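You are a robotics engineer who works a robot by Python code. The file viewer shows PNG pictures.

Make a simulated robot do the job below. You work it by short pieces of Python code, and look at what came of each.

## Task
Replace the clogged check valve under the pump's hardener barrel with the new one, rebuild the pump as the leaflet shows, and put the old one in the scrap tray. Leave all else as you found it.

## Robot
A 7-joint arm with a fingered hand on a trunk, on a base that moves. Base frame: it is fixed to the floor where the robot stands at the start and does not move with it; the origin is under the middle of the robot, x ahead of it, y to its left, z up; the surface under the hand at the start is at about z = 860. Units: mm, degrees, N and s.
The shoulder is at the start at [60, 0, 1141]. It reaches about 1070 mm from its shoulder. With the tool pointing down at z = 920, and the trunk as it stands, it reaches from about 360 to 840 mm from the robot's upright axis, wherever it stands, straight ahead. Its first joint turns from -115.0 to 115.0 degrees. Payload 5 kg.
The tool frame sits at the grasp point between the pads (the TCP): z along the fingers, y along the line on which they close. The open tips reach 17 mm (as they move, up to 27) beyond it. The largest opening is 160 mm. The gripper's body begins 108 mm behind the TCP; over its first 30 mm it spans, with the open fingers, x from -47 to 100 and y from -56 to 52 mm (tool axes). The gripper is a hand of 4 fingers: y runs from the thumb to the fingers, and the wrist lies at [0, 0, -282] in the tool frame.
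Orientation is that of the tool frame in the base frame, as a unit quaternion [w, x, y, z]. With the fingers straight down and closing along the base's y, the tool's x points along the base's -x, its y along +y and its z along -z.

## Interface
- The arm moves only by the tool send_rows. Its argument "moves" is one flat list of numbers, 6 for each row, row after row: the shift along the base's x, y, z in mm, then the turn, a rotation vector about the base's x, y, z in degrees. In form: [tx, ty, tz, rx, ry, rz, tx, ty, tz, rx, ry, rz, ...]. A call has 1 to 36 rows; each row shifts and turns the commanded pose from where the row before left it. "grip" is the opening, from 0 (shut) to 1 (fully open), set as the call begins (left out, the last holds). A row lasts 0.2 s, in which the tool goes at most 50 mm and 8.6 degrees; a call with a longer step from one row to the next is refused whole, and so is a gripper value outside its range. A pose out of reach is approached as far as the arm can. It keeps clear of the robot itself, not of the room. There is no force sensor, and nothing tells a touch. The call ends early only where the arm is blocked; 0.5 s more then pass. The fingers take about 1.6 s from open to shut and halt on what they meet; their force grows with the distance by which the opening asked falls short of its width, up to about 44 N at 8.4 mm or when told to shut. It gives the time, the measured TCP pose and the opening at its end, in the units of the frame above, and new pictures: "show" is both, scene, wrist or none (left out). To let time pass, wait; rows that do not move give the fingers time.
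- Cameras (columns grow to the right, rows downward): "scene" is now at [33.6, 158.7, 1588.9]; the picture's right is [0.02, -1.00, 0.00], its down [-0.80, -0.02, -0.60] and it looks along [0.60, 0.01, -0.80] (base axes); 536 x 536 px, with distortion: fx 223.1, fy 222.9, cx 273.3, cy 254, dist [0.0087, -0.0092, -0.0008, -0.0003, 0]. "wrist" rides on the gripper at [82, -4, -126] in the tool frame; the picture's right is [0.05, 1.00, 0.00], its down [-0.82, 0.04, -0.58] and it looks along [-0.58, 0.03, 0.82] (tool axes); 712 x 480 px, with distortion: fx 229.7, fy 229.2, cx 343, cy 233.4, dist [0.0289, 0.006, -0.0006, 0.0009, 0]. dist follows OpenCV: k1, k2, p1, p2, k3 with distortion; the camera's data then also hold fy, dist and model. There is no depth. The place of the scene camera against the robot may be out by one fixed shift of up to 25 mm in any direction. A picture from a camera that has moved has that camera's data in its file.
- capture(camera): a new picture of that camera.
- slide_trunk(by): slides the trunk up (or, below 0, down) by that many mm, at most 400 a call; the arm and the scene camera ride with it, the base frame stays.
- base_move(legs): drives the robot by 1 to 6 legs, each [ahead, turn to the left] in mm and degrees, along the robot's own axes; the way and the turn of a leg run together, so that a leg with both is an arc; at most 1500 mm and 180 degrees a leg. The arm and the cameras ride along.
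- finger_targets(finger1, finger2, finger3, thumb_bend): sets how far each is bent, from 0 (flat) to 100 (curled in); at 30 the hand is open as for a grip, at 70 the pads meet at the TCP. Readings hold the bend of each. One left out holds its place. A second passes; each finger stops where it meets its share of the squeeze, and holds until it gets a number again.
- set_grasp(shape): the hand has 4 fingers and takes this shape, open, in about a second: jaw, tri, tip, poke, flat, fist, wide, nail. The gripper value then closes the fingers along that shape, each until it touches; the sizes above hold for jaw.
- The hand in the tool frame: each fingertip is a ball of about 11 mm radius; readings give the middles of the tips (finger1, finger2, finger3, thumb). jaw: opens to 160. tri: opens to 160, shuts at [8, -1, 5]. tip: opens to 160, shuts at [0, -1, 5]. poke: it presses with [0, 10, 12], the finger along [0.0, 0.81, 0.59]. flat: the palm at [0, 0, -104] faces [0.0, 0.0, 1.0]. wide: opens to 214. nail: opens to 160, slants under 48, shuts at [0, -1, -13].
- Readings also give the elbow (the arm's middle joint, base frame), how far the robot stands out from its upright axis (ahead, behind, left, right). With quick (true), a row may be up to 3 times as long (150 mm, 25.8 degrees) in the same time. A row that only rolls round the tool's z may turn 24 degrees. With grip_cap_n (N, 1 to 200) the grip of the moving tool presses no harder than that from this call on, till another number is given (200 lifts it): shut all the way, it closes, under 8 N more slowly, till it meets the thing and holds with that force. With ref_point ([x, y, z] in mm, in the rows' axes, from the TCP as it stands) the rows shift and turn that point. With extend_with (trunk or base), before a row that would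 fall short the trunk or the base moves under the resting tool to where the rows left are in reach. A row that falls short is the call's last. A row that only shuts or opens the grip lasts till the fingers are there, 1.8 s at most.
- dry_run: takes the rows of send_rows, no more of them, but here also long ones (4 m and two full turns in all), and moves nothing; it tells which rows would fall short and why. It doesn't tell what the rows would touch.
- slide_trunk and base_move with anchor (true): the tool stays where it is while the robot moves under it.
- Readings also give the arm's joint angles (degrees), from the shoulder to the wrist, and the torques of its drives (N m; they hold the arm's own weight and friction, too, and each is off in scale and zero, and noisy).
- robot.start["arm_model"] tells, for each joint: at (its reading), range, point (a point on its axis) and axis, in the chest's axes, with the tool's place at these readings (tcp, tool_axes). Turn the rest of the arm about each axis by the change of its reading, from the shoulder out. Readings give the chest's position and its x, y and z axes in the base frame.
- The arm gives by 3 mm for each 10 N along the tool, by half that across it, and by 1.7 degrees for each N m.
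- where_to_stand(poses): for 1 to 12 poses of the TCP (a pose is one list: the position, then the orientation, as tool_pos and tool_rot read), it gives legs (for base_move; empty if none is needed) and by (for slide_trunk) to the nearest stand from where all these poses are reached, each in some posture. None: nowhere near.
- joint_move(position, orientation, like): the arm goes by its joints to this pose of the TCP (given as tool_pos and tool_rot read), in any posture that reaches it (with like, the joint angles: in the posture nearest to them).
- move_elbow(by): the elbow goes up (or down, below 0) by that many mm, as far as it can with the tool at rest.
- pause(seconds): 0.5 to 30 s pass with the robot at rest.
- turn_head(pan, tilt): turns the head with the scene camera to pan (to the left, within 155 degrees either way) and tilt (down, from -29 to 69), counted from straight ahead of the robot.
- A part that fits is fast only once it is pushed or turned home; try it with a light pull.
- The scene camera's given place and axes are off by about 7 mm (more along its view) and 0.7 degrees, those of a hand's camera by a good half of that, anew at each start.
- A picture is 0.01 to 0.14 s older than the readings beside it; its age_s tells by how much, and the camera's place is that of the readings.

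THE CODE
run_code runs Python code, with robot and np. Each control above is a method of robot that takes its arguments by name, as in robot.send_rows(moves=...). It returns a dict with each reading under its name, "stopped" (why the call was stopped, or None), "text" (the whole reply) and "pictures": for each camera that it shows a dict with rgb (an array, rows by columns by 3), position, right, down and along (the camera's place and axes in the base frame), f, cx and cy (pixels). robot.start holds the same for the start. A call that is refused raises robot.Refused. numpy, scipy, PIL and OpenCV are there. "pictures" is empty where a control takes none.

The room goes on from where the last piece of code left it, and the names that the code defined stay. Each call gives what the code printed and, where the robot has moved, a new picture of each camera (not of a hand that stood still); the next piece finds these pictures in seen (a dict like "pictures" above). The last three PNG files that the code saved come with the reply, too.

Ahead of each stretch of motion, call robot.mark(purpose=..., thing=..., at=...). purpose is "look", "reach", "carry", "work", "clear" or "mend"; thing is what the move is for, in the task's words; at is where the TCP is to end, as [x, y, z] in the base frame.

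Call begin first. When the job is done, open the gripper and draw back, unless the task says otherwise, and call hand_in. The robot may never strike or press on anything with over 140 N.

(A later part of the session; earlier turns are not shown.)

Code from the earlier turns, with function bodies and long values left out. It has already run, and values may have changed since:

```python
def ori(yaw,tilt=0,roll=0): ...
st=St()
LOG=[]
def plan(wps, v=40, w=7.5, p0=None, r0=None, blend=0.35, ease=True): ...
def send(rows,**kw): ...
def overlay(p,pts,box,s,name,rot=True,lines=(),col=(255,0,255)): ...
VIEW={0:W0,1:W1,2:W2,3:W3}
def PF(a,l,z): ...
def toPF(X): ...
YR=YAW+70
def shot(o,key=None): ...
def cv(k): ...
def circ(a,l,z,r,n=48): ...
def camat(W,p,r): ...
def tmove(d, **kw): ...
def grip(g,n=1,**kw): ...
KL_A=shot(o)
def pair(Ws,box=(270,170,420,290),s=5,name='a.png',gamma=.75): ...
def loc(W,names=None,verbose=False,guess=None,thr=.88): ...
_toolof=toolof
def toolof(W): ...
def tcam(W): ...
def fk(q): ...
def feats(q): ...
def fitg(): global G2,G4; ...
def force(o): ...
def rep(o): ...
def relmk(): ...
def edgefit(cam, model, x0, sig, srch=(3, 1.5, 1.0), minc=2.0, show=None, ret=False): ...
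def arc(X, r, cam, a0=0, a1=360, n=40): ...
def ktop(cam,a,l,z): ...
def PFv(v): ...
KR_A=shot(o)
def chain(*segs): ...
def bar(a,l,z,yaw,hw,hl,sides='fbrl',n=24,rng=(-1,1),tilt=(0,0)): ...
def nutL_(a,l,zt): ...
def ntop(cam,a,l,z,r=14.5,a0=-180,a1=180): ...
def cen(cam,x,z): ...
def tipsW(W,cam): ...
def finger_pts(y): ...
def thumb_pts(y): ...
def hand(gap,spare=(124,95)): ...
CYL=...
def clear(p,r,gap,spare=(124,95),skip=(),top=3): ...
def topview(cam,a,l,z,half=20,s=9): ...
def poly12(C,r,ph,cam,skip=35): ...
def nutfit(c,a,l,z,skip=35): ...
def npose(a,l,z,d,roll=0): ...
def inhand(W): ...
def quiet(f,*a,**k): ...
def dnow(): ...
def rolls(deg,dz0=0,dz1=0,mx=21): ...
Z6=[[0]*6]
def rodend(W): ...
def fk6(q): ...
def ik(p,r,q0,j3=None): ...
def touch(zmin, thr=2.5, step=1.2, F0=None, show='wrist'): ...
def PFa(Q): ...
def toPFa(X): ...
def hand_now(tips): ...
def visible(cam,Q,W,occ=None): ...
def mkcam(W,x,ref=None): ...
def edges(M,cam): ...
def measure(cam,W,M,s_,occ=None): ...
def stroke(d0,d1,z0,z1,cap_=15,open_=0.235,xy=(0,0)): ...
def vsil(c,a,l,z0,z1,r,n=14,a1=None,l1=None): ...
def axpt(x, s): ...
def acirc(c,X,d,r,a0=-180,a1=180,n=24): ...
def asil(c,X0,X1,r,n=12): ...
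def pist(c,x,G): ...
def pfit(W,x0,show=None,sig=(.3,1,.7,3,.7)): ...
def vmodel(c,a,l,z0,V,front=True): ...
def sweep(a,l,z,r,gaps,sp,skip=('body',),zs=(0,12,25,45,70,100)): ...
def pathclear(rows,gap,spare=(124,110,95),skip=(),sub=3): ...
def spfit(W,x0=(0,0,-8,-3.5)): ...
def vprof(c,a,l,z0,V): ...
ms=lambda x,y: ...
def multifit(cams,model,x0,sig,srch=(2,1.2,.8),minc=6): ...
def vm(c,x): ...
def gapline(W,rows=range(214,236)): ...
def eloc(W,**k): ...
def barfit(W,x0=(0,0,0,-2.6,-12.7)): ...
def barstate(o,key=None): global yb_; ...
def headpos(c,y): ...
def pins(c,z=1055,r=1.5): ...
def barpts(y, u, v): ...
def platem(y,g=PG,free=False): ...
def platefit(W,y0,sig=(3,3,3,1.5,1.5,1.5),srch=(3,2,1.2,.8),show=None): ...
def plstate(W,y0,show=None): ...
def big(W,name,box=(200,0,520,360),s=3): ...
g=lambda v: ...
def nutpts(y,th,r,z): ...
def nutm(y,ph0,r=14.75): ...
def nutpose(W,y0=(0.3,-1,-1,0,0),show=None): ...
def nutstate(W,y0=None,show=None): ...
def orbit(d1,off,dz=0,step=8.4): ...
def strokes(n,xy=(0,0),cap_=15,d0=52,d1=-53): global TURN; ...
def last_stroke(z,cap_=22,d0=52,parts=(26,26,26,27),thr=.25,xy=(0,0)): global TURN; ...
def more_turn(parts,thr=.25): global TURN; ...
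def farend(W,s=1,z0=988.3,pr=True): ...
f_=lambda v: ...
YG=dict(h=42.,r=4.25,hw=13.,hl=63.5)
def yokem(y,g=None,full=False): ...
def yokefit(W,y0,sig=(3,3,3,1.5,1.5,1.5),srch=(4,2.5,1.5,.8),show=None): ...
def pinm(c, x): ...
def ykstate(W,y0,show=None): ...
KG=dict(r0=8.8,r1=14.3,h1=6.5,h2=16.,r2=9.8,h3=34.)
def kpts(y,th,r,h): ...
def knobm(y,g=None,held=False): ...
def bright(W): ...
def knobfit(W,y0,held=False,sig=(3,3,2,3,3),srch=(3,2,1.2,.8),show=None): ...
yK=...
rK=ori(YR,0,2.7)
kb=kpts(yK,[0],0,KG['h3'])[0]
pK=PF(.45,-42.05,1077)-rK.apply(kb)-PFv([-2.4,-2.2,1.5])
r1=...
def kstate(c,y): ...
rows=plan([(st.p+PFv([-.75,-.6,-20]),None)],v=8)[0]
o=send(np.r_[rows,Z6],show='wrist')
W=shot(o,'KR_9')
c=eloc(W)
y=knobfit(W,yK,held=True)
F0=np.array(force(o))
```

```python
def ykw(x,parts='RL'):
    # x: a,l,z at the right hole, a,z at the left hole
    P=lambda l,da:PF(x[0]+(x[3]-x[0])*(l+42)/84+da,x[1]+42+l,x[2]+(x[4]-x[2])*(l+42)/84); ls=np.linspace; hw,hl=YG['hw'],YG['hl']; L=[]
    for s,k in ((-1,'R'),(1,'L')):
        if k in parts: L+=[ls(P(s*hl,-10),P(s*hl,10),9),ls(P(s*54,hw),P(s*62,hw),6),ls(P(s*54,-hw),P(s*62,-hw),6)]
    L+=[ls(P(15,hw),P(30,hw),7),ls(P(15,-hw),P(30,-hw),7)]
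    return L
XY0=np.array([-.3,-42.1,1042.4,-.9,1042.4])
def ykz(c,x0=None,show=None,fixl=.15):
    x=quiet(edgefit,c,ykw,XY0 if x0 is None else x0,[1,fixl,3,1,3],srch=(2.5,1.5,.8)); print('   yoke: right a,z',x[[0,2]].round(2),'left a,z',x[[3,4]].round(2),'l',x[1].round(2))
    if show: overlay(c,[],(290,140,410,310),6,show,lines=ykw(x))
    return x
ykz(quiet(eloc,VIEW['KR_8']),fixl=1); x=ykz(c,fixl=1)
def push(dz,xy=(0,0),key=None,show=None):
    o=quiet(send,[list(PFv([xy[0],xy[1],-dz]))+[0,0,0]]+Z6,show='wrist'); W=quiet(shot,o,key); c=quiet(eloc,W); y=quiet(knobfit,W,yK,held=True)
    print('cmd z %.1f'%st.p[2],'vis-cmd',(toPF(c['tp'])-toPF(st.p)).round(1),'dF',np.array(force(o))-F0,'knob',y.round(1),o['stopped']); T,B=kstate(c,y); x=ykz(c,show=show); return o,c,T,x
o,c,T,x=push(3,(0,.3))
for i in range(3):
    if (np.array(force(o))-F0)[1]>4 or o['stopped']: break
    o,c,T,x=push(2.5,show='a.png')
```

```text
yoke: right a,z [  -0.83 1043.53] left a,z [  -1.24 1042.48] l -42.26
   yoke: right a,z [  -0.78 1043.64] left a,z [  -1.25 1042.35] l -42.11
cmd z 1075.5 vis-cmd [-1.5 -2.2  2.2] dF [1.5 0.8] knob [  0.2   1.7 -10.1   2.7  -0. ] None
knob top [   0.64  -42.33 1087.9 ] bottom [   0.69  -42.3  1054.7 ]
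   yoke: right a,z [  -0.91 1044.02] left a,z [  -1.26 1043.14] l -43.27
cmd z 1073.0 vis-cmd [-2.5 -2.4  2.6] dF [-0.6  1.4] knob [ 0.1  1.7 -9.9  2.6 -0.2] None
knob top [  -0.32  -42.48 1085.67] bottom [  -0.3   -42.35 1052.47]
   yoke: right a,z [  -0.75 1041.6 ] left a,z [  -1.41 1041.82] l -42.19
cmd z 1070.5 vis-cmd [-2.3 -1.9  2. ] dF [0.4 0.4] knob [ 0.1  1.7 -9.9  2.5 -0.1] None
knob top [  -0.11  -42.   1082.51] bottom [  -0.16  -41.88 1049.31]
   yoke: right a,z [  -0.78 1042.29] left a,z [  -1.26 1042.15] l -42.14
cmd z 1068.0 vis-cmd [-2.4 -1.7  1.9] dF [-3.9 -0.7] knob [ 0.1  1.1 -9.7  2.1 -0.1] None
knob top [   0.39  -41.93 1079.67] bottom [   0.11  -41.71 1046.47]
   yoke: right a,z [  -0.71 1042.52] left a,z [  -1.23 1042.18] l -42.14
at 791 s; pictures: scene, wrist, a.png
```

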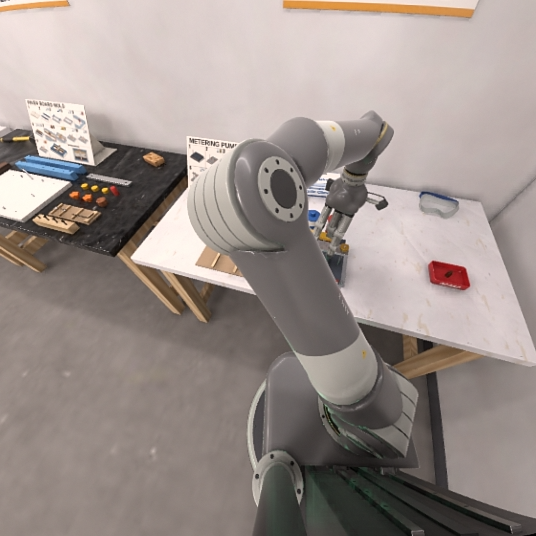

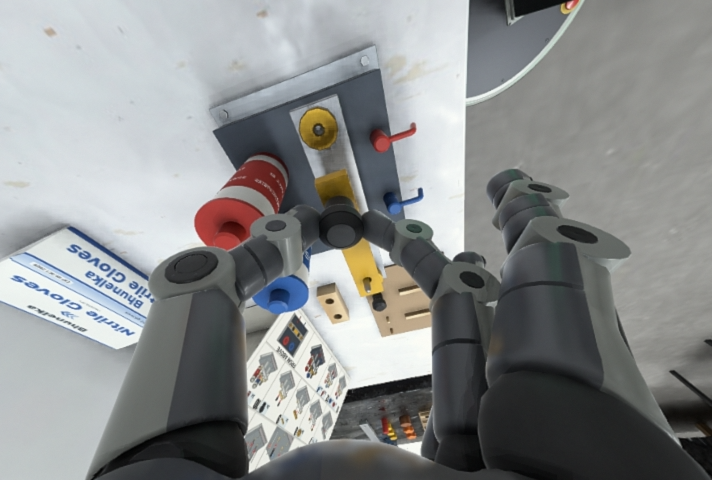

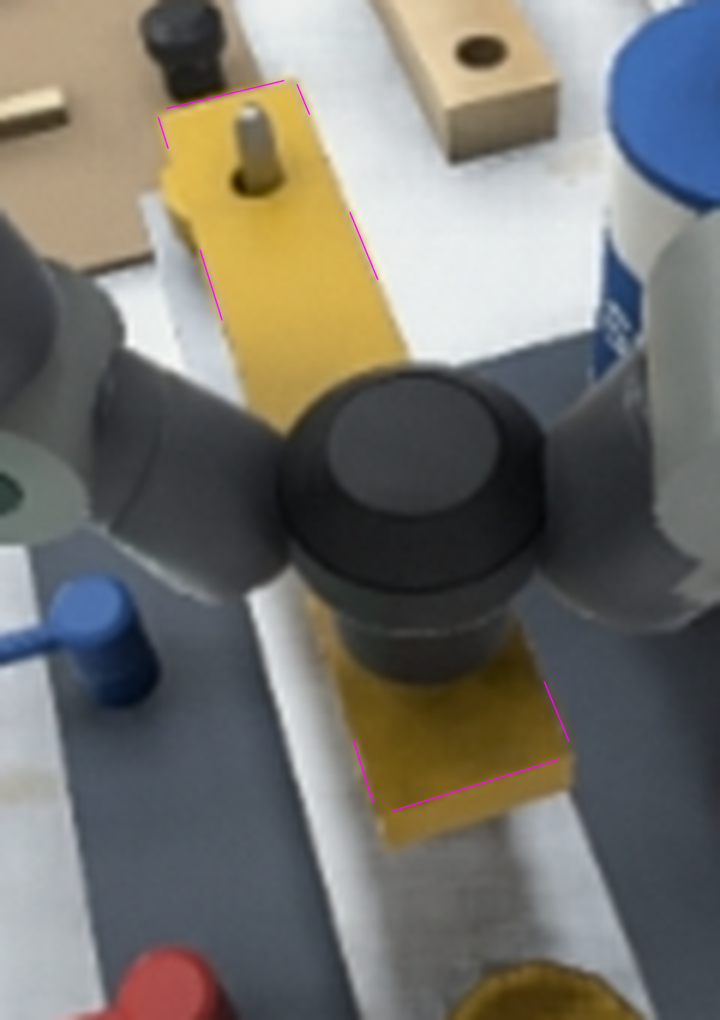

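```python
for v in (KR_A,KL_A):
    W_=g(v); c_=eloc(W_); y_=knobfit(W_,[0,0,-7.5,0,0],held=True); kstate(c_,y_); ykz(c_,fixl=1)
robot.mark(purpose='work',thing='knob',at=[float(x) for x in st.p-[0,0,5]])
for i in range(3):
    o,c,T,x=push(2,show='a.png',xy=(.15,0))
    if (np.array(force(o))-F0)[1]>7 or o['stopped']: break
```

```text
eloc n=191 mad 0.14 tool PF [  -1.2   -42.18 1069.15] vis-cmd [0.49 0.3  0.75] [0.2  0.16 0.16]
   edgefit [-0.73  0.59 -5.38  1.   -0.19] n 75 / 82 mad 0.11
   knob bottom in tool [-0.84  0.02 27.81]
knob top [  -1.49  -41.3  1074.53] bottom [  -1.03  -41.31 1041.34]
   yoke: right a,z [  -1.16 1041.49] left a,z [  -0.77 1041.79] l -41.88
   eloc n=226 mad 0.06 tool PF [   0.59   42.09 1068.51] vis-cmd [0.13 0.05 0.11] [0.23 0.2  0.14]
   edgefit [ 0.41  0.2  -6.81  0.43 -0.06] n 73 / 82 mad 0.10
   knob bottom in tool [ 0.38 -0.05 26.39]
knob top [   0.29   41.74 1075.31] bottom [   0.39   41.79 1042.11]
   yoke: right a,z [  -1.19 1044.08] left a,z [  -0.63 1042.38] l -41.87
cmd z 1066.0 vis-cmd [-2.5 -1.8  2.3] dF [0.2 0.3] knob [ 0.3  1.1 -9.9  2.3 -0.1] None
knob top [   0.41  -42.15 1078.29] bottom [   0.25  -42.   1045.09]
   yoke: right a,z [  -0.71 1042.41] left a,z [  -1.2  1042.17] l -42.13
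cmd z 1064.0 vis-cmd [-2.2 -2.4  1.8] dF [ 0.5 -0.5] knob [ 0.3  1.1 -9.9  2.2 -0.3] None
knob top [   0.84  -42.88 1075.79] bottom [   0.65  -42.63 1042.59]
   yoke: right a,z [  -0.49 1042.28] left a,z [  -1.13 1041.79] l -42.12
cmd z 1062.0 vis-cmd [-2.3 -1.8  2.2] dF [-0.3  3.2] knob [ 0.1  1.2 -9.9  2.4 -0.2] None
knob top [   0.81  -42.06 1074.16] bottom [   0.72  -41.9  1040.96]
   yoke: right a,z [  -0.54 1043.19] left a,z [  -0.9  1042.45] l -42.28
at 792 s; pictures: scene, wrist, a.png
```

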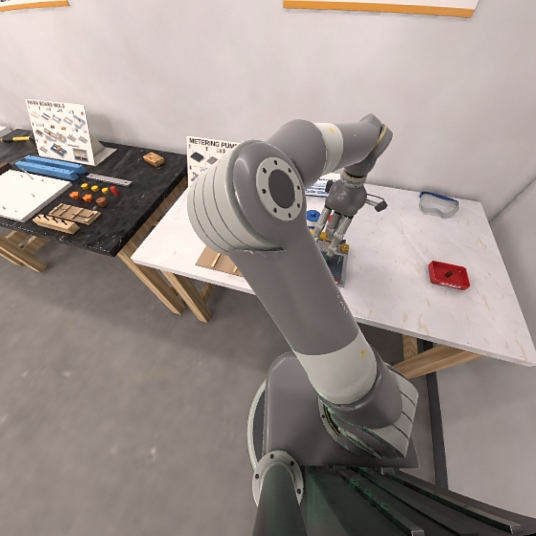

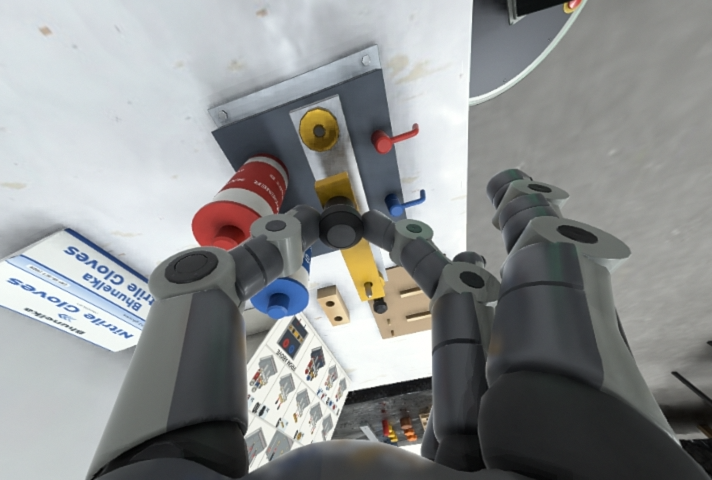

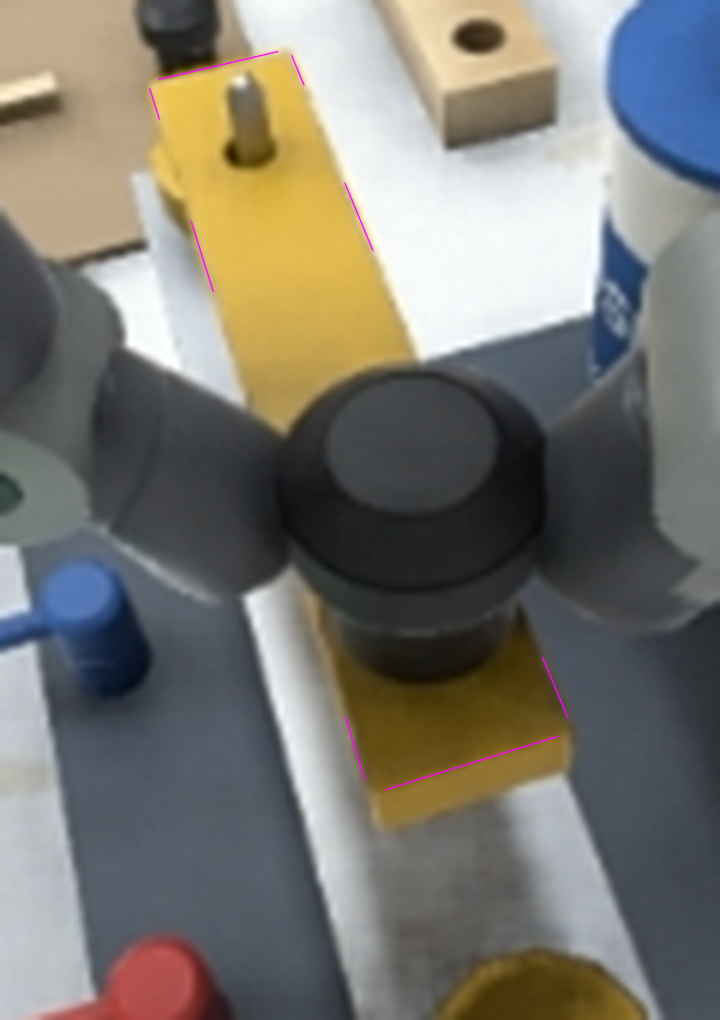

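```python
for i in range(3):
    o,c,T,x=push(1.6,show='a.png')
    if (np.array(force(o))-F0)[1]>9 or o['stopped']: break
```

```text
cmd z 1060.4 vis-cmd [-2.3 -1.8  3.8] dF [4.3 6.1] knob [  0.2   1.2 -10.    2.2  -0.2] None
knob top [   0.81  -42.07 1074.24] bottom [   0.68  -41.87 1041.04]
   yoke: right a,z [  -0.49 1042.39] left a,z [  -1.11 1041.97] l -42.12
cmd z 1058.8 vis-cmd [-2.3 -1.9  5.2] dF [6.  7.1] knob [  0.2   1.2 -10.2   2.3  -0.2] None
knob top [   0.84  -42.17 1074.29] bottom [   0.78  -41.97 1041.09]
   yoke: right a,z [  -0.47 1042.56] left a,z [  -1.11 1042.  ] l -42.15
cmd z 1057.2 vis-cmd [-2.2 -1.9  6.5] dF [12.1 11.5] knob [  0.2   1.2 -10.5   2.3  -0.2] None
knob top [   0.89  -42.25 1074.32] bottom [   0.86  -42.05 1041.12]
   yoke: right a,z [  -0.44 1042.29] left a,z [  -1.13 1041.99] l -42.16
at 794 s; pictures: scene, wrist, a.png
```

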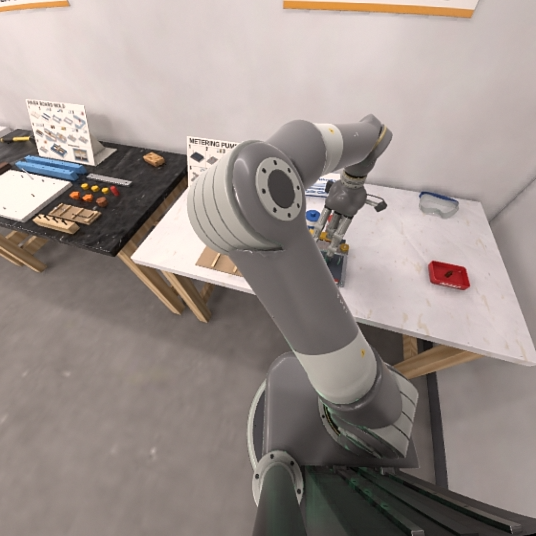

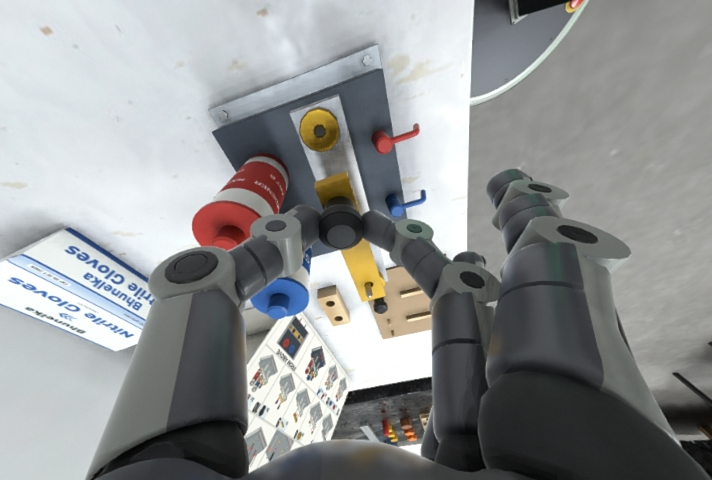

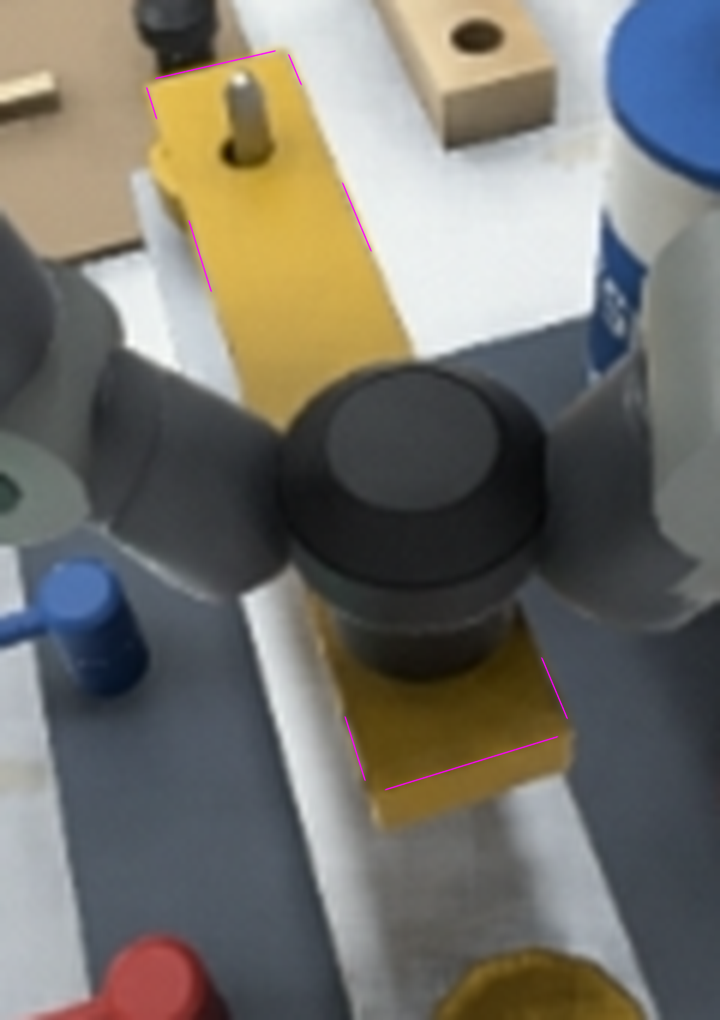

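```python
for i in (6,7,8,15,16):
    o_=LOG[i]; print(i,o_['text'][:260].replace('\n',' '))
    if 'wrist' in o_['pictures']:
        W_=dict(o_['pictures']['wrist']); W_.setdefault('cmd',_toolof(W_)); W_.setdefault('tips',np.array(o_['fingertips'])); c_=eloc(W_); y_=quiet(knobfit,W_,[0,0,-7,0,0],held=True); print(y_.round(1)); kstate(c_,y_); ykz(c_,fixl=.5)
```

```text
6 time: 17.1 tool_pos: [544.0, 64.7, 1068.6] tool_rot: [0.0, -0.466, 0.885, 0.002] finger_gap: 25.3 shape: tip bend: [15.0, 65.0, 16.0, 64.0] fingertips: [[29.8, 106.8, -0.3], [0.4, 21.6, 6.0], [-30.1, 106.0, 0.0], [-0.6, -22.6, 2.6]] joint angles: [-4.1, 13.2, 
   eloc n=226 mad 0.06 tool PF [   0.59   42.09 1068.51] vis-cmd [0.13 0.05 0.11] [0.23 0.2  0.14]
[ 0.4  0.2 -6.8  0.5 -0.1]
knob top [   0.28   41.75 1075.3 ] bottom [   0.39   41.79 1042.11]
   yoke: right a,z [  -1.18 1043.97] left a,z [  -0.63 1042.39] l -41.9
7 time: 17.9 tool_pos: [542.8, 65.3, 1070.9] tool_rot: [-0.001, -0.466, 0.885, 0.002] finger_gap: 25.3 shape: tip bend: [18.0, 65.0, 18.0, 64.0] fingertips: [[30.1, 103.6, 1.6], [0.4, 21.6, 6.0], [-30.0, 102.9, 1.4], [-0.6, -22.6, 2.6]] joint angles: [-4.1, 13.0
   eloc n=224 mad 0.06 tool PF [   0.44   42.14 1071.22] vis-cmd [-0.02  0.1  -1.18] [0.26 0.26 0.14]
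[ 0.5  0.2 -6.7  0.6 -0.4]
knob top [   0.12   41.75 1077.93] bottom [   0.35   41.98 1044.74]
   yoke: right a,z [  -1.14 1043.87] left a,z [  -0.01 1042.1 ] l -41.86
8 time: 18.8 tool_pos: [544.0, 65.5, 1077.3] tool_rot: [0.0, -0.466, 0.885, 0.0] finger_gap: 25.5 shape: tip bend: [15.0, 65.0, 16.0, 64.0] fingertips: [[29.7, 108.3, -1.0], [0.4, 21.6, 6.0], [-29.7, 107.2, -0.7], [-0.6, -22.6, 2.6]] joint angles: [-4.1, 12.6, 3
   eloc n=228 mad 0.06 tool PF [   0.58   42.44 1077.17] vis-cmd [ 0.12  0.41 -0.23] [0.2  0.14 0.16]
[ 0.5  0.4 -7.1  0.9 -0.2]
knob top [   0.05   42.04 1084.25] bottom [   0.51   42.08 1051.05]
   yoke: right a,z [  -1.32 1043.95] left a,z [  -1.18 1042.48] l -41.33
15 time: 30.5 tool_pos: [520.5, -16.8, 1069.9] tool_rot: [-0.001, -0.466, 0.885, 0.001] finger_gap: 24.9 shape: tip bend: [4.0, 64.0, 6.0, 64.0] fingertips: [[30.2, 122.4, -12.1], [-0.4, 22.1, 5.6], [-30.2, 120.0, -11.0], [-0.3, -23.1, 2.6]] joint angles: [3.0, 9
   eloc n=191 mad 0.14 tool PF [  -1.2   -42.18 1069.15] vis-cmd [0.49 0.3  0.75] [0.2  0.16 0.16]
[-0.7  0.6 -5.4  1.  -0.2]
knob top [  -1.5   -41.31 1074.55] bottom [  -1.02  -41.31 1041.35]
   yoke: right a,z [  -1.17 1041.65] left a,z [  -0.79 1041.87] l -41.96
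16 time: 31.9 tool_pos: [520.5, -16.9, 1081.0] tool_rot: [0.0, -0.466, 0.885, 0.0] finger_gap: 24.9 shape: tip bend: [27.0, 64.0, 25.0, 64.0] fingertips: [[30.0, 94.4, 3.7], [0.8, 22.6, 4.8], [-29.7, 96.5, 4.4], [-0.1, -22.3, 2.2]] joint angles: [3.0, 8.7, 1.1, 1
   eloc n=196 mad 0.06 tool PF [  -1.04  -41.89 1081.07] vis-cmd [0.66 0.59 0.67] [0.19 0.07 0.17]
[-0.9  1.5 -6.5  2.  -0.2]
knob top [  -2.07  -40.55 1087.62] bottom [  -1.01  -40.76 1054.44]
   yoke: right a,z [  -0.34 1041.97] left a,z [  -0.55 1041.28] l -41.84
at 794 s; pictures: none, as the robot has not moved
```

```python
o,c,T,x=push(-5.3)
o,c,T,x=push(-1.5)
if T[2]<1074.8: o,c,T,x=push(-1.0,show='a.png')
```

```text
cmd z 1062.5 vis-cmd [-2.  -1.8  1.7] dF [1.5 1.8] knob [  0.1   1.1 -10.    2.   -0.1] None
knob top [   1.19  -42.06 1074.29] bottom [   0.92  -41.86 1041.09]
   yoke: right a,z [  -0.35 1042.83] left a,z [  -0.95 1042.13] l -42.18
cmd z 1064.0 vis-cmd [-2.2 -1.6  1. ] dF [-1.7 -0.4] knob [ 0.2  0.9 -9.8  1.9 -0.4] None
knob top [   1.18  -42.   1074.81] bottom [   0.91  -41.65 1041.61]
   yoke: right a,z [  -0.38 1043.13] left a,z [  -1.06 1042.27] l -42.08
at 795 s; pictures: scene, wrist
```

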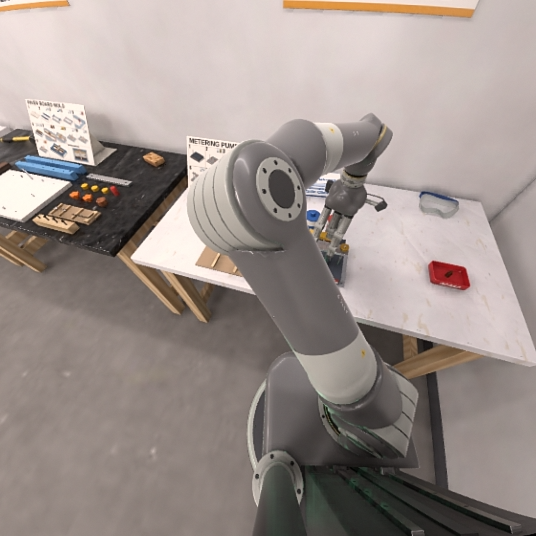

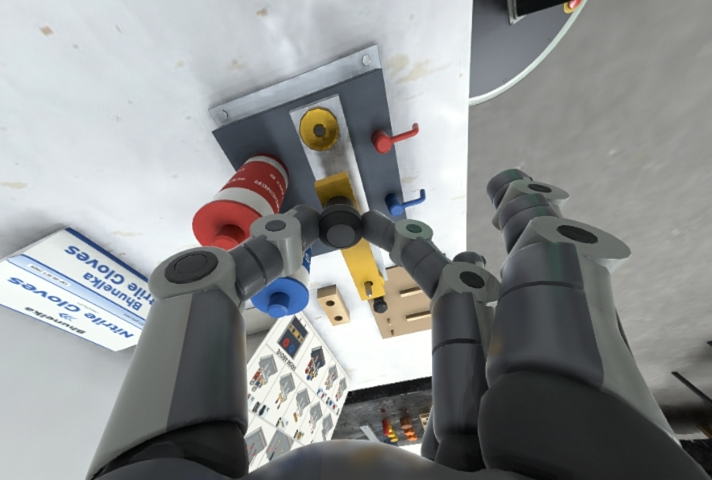

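```python
W0=dict(o['pictures']['wrist'])
o,c,T,x=push(-2.0,show='a.png')
pair([W0,o['pictures']['wrist']],box=(290,150,410,310),s=6,name='b.png')
```

```text
cmd z 1066.0 vis-cmd [-1.9 -2.1  1. ] dF [-2.1 -1.3] knob [ 0.2  0.9 -9.8  1.8 -0.4] None
knob top [   1.44  -42.51 1076.81] bottom [   1.12  -42.13 1043.62]
   yoke: right a,z [  -0.03 1044.97] left a,z [  -0.48 1043.04] l -42.19
at 796 s; pictures: scene, wrist, a.png, b.png
```

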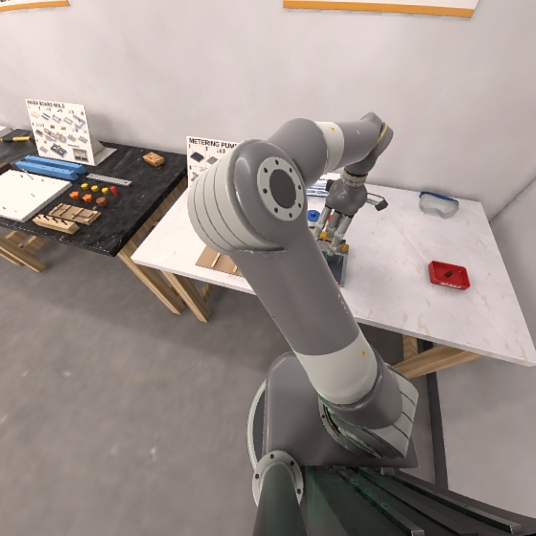

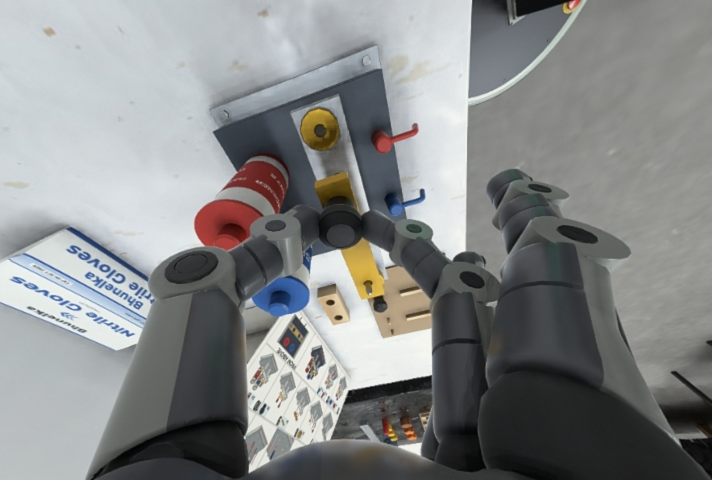

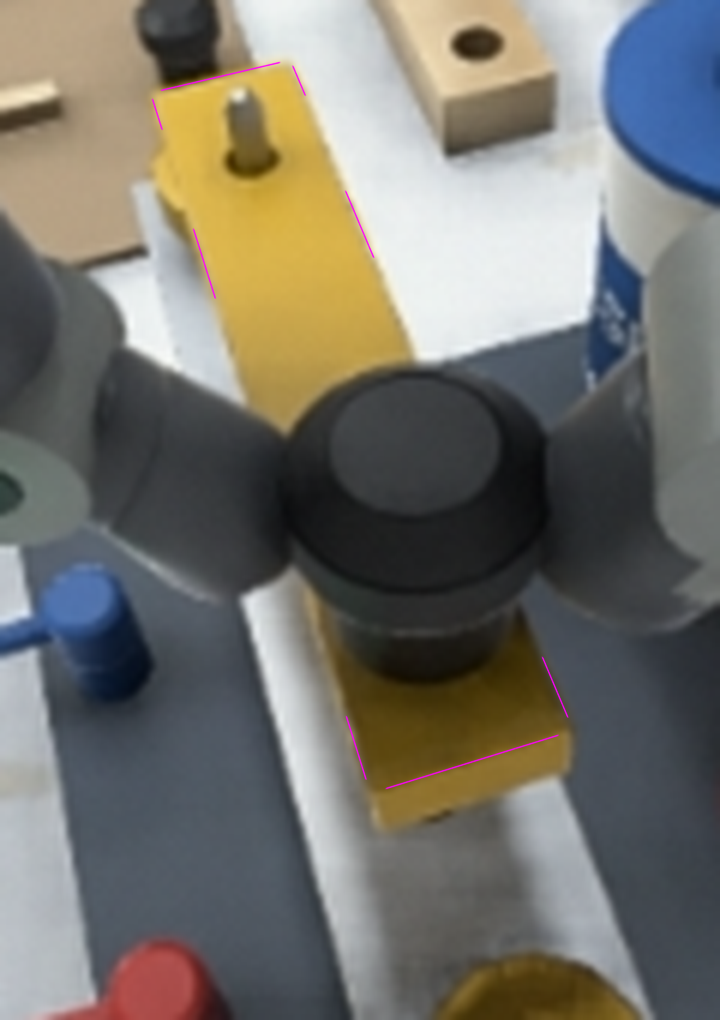

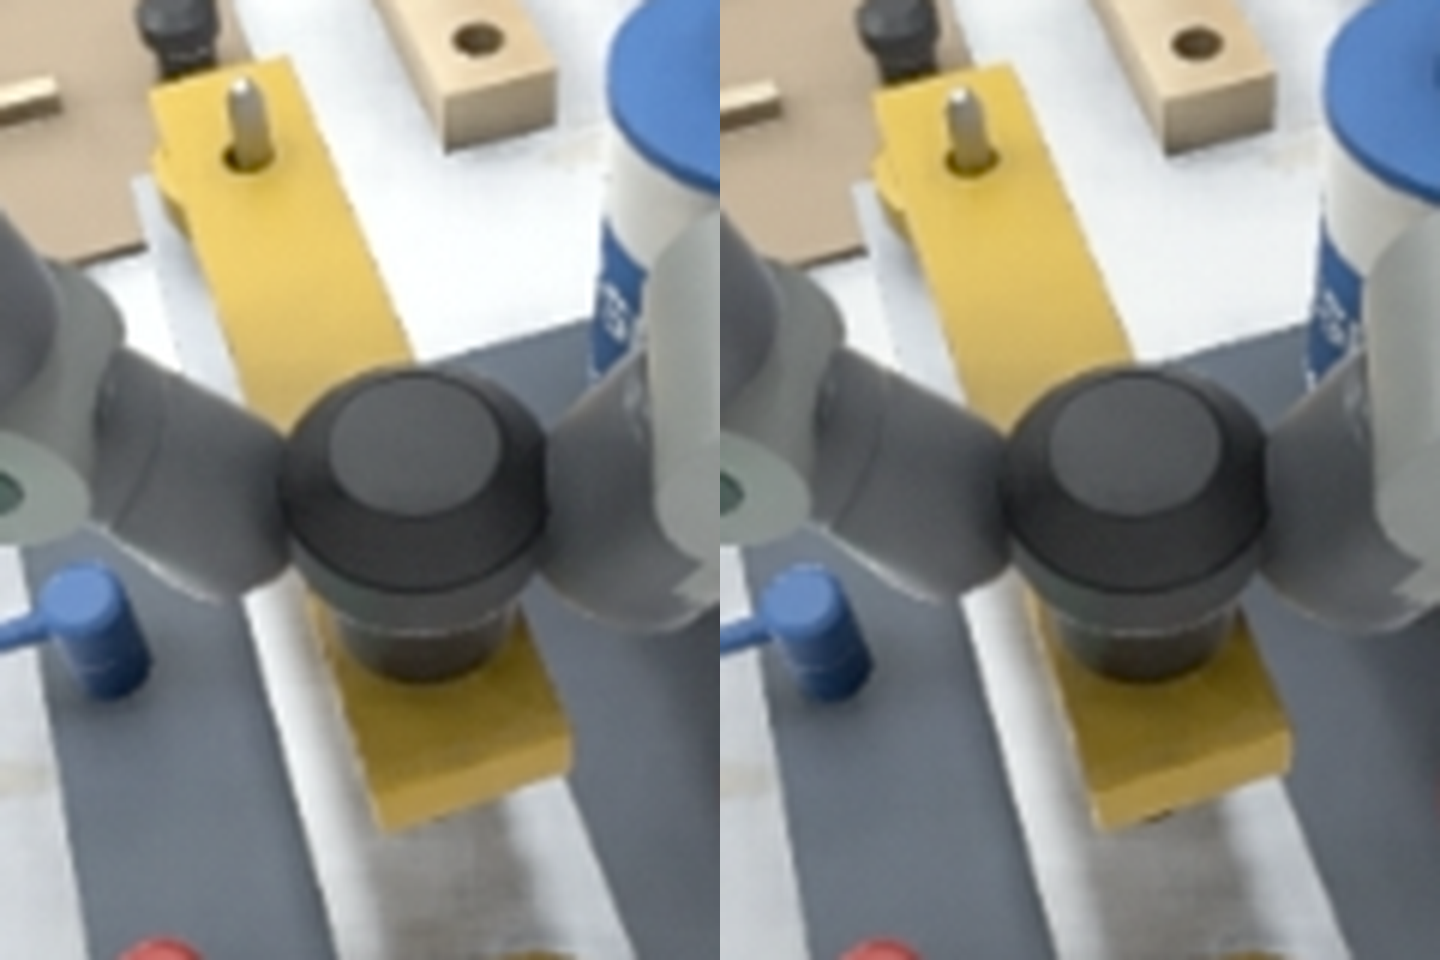

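```python
pair([LOG[i]['pictures']['wrist'] for i in (6,7,8)],box=(270,40,400,280),s=4.5,name='a.png')
for i,o_ in enumerate(LOG):
    p=toPF(np.array(o_['tool_pos']))
    if 300<o_['time']<500 and abs(p[0])<10 and abs(p[1]+42)<8 and p[2]>1020 : print(i,o_['time'],p.round(1),o_['finger_gap'],np.array(force(o_)))
```

```text
145 308.2 [  -1.1  -41.7 1091.5] 49.1 [-4.7  1.2]
150 316.9 [  -0.6  -43.8 1033.3] 7.1 [-3.8 -0.3]
151 319.3 [   0.4  -42.3 1089.8] 7.0 [-2.3 -0.1]
168 342.6 [   1.1  -42.5 1065.3] 26.3 [-4.3 -0.3]
232 454.4 [  -0.5  -42.9 1023.5] 27.1 [-10.6   1.4]
243 476.6 [   1.2  -42.1 1055.1] 6.2 [-5.4  1.3]
244 477.9 [  -0.3  -42.1 1041.8] 6.2 [-6.6  2. ]
245 479.0 [   0.1  -41.7 1034.2] 6.2 [-6.7  1.2]
250 484.9 [  -0.6  -41.7 1092.8] 27.3 [-6.4  1.1]
at 796 s; pictures: a.png
```

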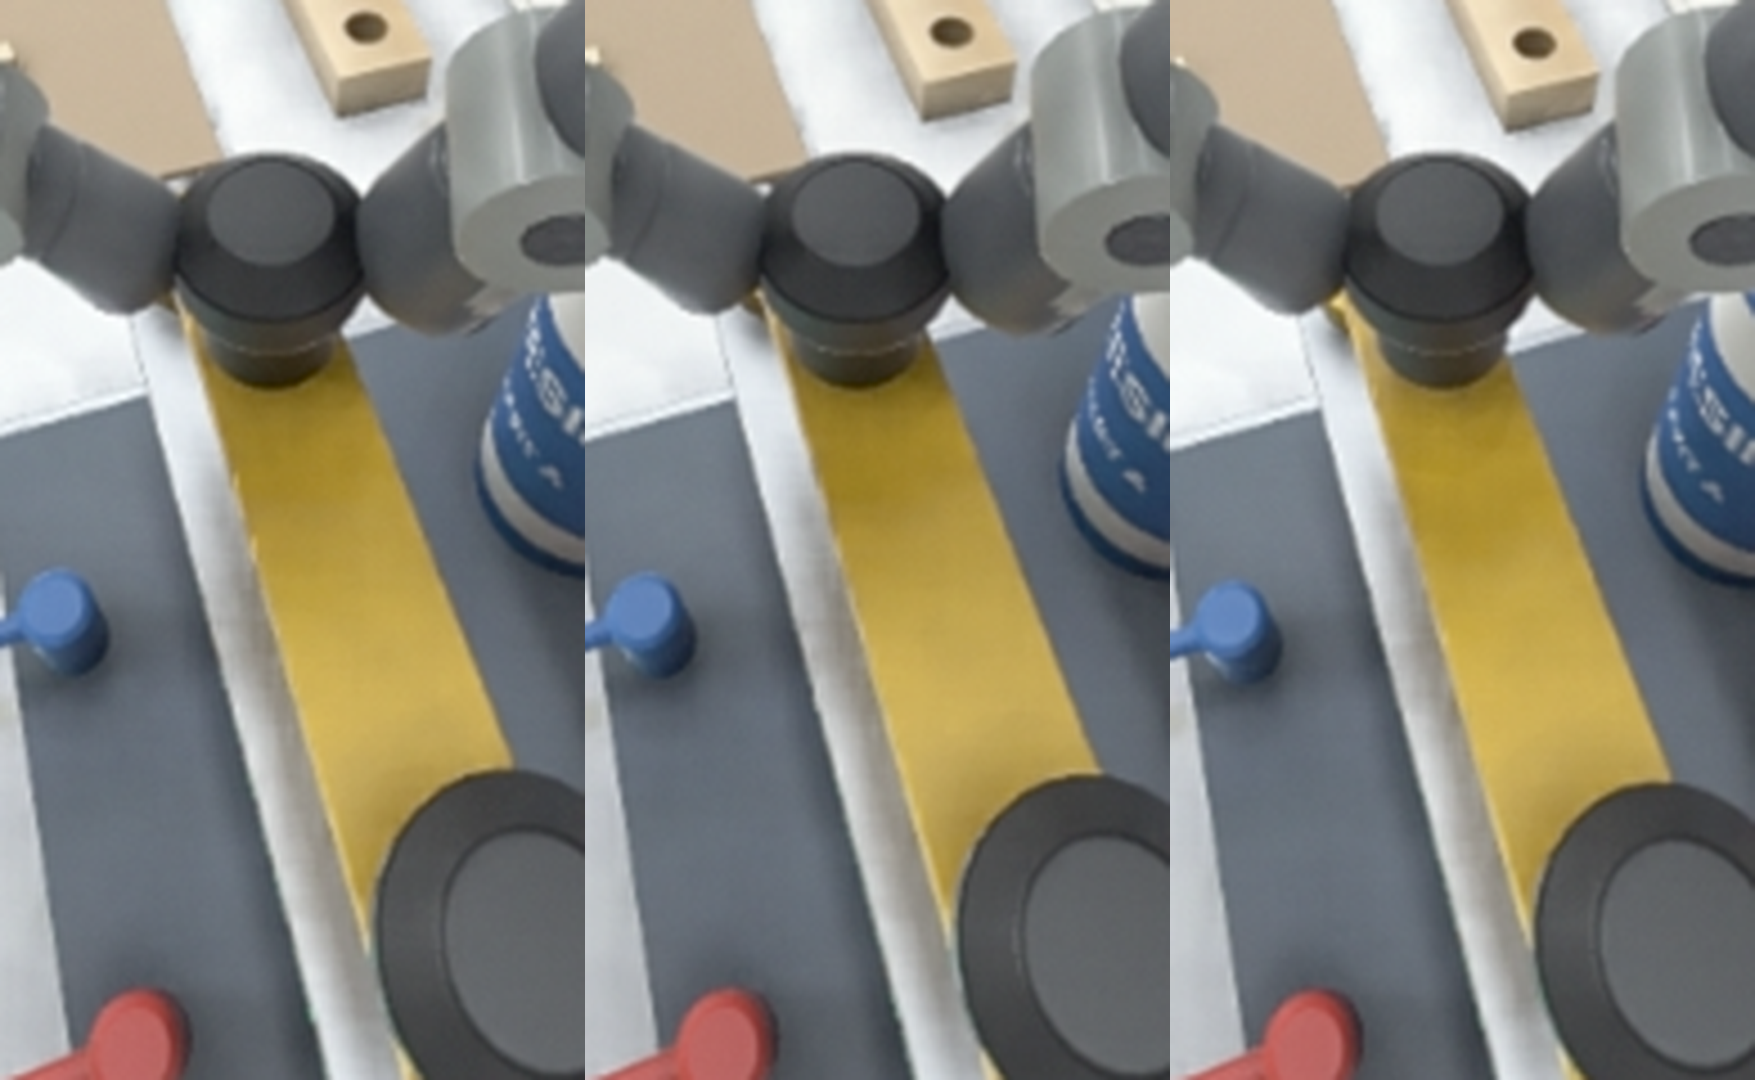

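```python
o,c,T,x=push(5.2,xy=(-.5,0))
CYL['kR']=(.5,-42,14.6,1042,1075)
robot.mark(purpose='clear',thing='knob',at=[float(x) for x in st.p+[0,0,45]])
o=grip(0.27,1)
r1=plan([(st.p+[0,0,46],None),(PF(8,190,1100),ori(YR,0,1)),(PF(12.6,287.5,1000),ori(YR)),(PF(12.6,287.5,904),None)],v=38,blend=.4)[0]
print(pathclear(r1,43,spare=(124,),skip=('plate',)),len(r1))
robot.mark(purpose='reach',thing='knob',at=[float(x) for x in PF(12.6,287.5,890.5)])
o=send(np.r_[r1,Z6],show='wrist'); W=shot(o,'KL_6'); y=knobfit(W,[0,0,5,0,0],sig=(3,3,2,.2,.2),srch=(4,3,2,1.2,.8),show='b.png')
```

```text
cmd z 1060.8 vis-cmd [-2.1 -1.9  3.5] dF [-0.8  5. ] knob [  0.3   1.  -10.1   2.1  -0.5] None
knob top [   0.73  -42.31 1074.41] bottom [   0.6   -41.94 1041.21]
   yoke: right a,z [  -0.63 1042.45] left a,z [  -1.01 1042.23] l -42.13
t 797.6 cmd PF [   3.4  -40.4 1060.8] err [-3.3 -1.9  2.3] gap 43.2 Fup [-6.3, 1.7] J7 21.8 T567 [-0.11, -0.2, -0.04] T1 0.09 stop None
[(5.8, 'kR', 'f2_0', 0), (7.0, 'kL', 'f2_0', 14), (42.1, 'rodB', 'f2_0', 3), (58.5, 'yoke', 'th_0', 5)] 15
t 801.1 cmd PF [ 12.6 287.5 904. ] err [-3.  -0.8  3. ] gap 43.2 Fup [-3.5, 3.1] J7 52.1 T567 [-0.03, 0.02, -0.05] T1 -0.03 stop None
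   cam-tool err [-2.85  0.05  1.98] [0.01 0.17 0.16] PF [  9.8 286.8 906. ] tips [[29.0, 124.8, -15.0], [0.7, 32.3, 5.9], [-29.6, 122.1, -13.4], [-0.5, -35.0, 3.7]] bend [1.0, 59.0, 2.0, 59.0]
   edgefit [ 0.15  0.77  3.73  0.29 -0.38] n 90 / 96 mad 0.10
   knob bottom in tool [-0.07  0.61 36.93]
at 801 s; pictures: scene, wrist, b.png
```

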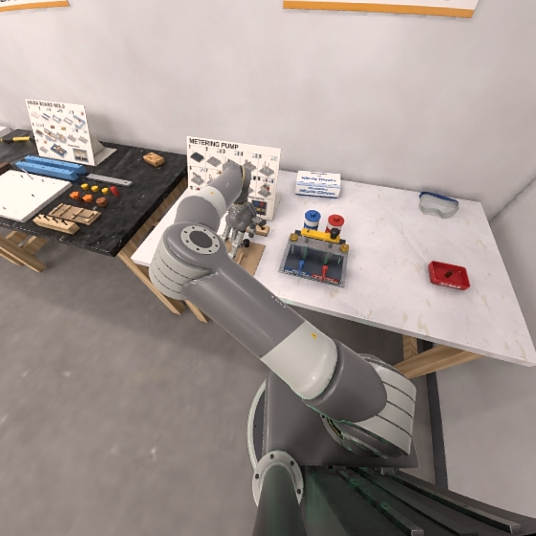

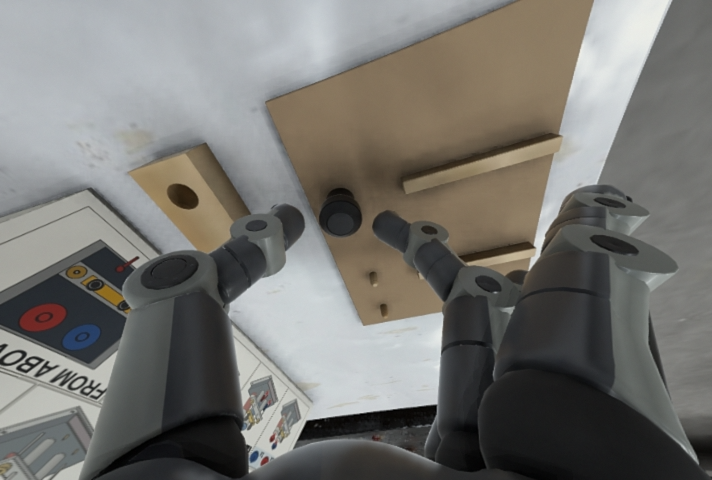

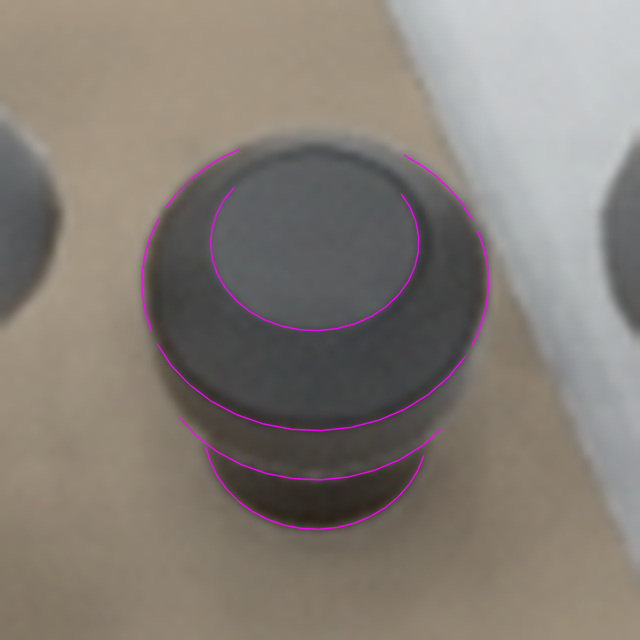

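```python
rows=plan([(st.p+st.r.apply([.1,.8,12.7]),None)],v=6)[0]
o=send(np.r_[rows,Z6],show='wrist'); W=shot(o,'KL_7'); y=knobfit(W,[0,0,-9,0,0],sig=(3,3,2,.2,.2))
if abs(y[2]+9)<1.6 and abs(y[0])<1.5:
    o=send(Z6*2,grip=0,grip_cap_n=25,show='wrist'); W=shot(o,'KL_D'); yK=knobfit(W,y,held=True)
    if 21<o['finger_gap']<28 and abs(yK[3])<6 and abs(yK[4])<3:
        del CYL['kL']
        rK=ori(YR,0,yK[3]); kb=kpts(yK,[0],0,KG['h3'])[0]
        pK=PF(-.4,41.7,1078)-rK.apply(kb)-PFv([-2.3,-1.9,1.5]); print(toPF(pK))
        robot.mark(purpose='carry',thing='knob',at=[float(x) for x in pK-[0,0,35]])
        r1=chain(([(st.p+[0,0,14],None)],dict(v=7,ease=False)),([(PF(11,265,1020),None),(PF(6,170,1114),rK),(pK+[0,0,14],rK),(pK,None)],dict(v=36,blend=.4)))
        print(pathclear(r1,26,spare=(110,95),skip=('mat',)),len(r1))
        o=send(np.r_[r1,Z6],show='wrist'); W=shot(o,'KL_8'); c=eloc(W); y=knobfit(W,yK,held=True,show='a.png'); T,B=kstate(c,y)
        overlay(c,[],(290,130,390,270),7,'b.png',lines=vsil(c,-.3,41.7,1043,1051,3)+[circ(-.8,41.8,1042.2,4.14),circ(-.3,41.7,1054,1.5)])
```

```text
t 802.2 cmd PF [ 11.8 287.7 891.3] err [-1.7 -0.8  2.8] gap 43.2 Fup [-3.5, 3.0] J7 51.3 T567 [-0.08, -0.03, -0.01] T1 -0.04 stop None
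   cam-tool err [-2.17 -1.23  1.41] [-0.03  0.07  0.12] PF [ 10.  285.9 892.7] tips [[29.0, 124.8, -15.0], [0.7, 32.3, 5.9], [-29.6, 122.1, -13.4], [-0.5, -35.0, 3.7]] bend [1.0, 59.0, 2.0, 59.0]
   edgefit [ 0.07  0.22 -8.09  0.14 -0.24] n 89 / 96 mad 0.09
   knob bottom in tool [-0.06  0.14 25.11]
t 804.1 cmd PF [ 11.8 287.7 891.3] err [-1.9 -0.8  2.9] gap 24.9 Fup [-2.5, 1.5] J7 51.3 T567 [-0.03, -0.07, -0.03] T1 0.25 stop None
   cam-tool err [-2.37 -1.24  1.51] [-0.04  0.06  0.13] PF [  9.8 285.9 892.8] tips [[29.8, 106.5, -0.7], [0.6, 20.6, 6.2], [-29.7, 106.1, 0.0], [0.3, -23.5, 2.9]] bend [16.0, 65.0, 17.0, 64.0]
   edgefit [ 0.37  0.13 -9.47  1.59 -0.43] n 78 / 82 mad 0.10
   knob bottom in tool [ 0.12 -0.79 23.71]
[   1.82   43.75 1100.23]
[(6.8, 'st1', 'f1_0', 0), (36.2, 'rodB', 'f2_0', 13), (69.1, 'yoke', 'th_0', 11), (93.5, 'block', 'th_0', 4)] 14
t 807.5 cmd PF [   1.8   43.8 1100.2] err [-2.3 -2.   4.7] gap 24.8 Fup [-1.8, 2.5] J7 36.3 T567 [-0.15, -0.02, 0.1] T1 -0.18 stop None
   cam-tool err [-2.37 -1.91  4.15] [ 0.01 -0.01  0.18] PF [   0.    41.3 1104.4] tips [[30.0, 94.7, 4.0], [0.6, 20.6, 6.2], [-29.0, 93.7, 5.7], [0.3, -23.5, 2.9]] bend [27.0, 65.0, 27.0, 64.0]
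   eloc n=241 mad 0.06 tool PF [  -0.6    41.52 1103.5 ] vis-cmd [-2.42 -2.23  3.28] [0.06 0.07 0.3 ]
   edgefit [-0.04  0.08 -9.13  1.57 -0.42] n 78 / 82 mad 0.10
   knob bottom in tool [-0.28 -0.83 24.06]
knob top [  -0.42   41.5  1112.63] bottom [  -0.39   41.75 1079.43]
at 807 s; pictures: scene, wrist, a.png, b.png
```

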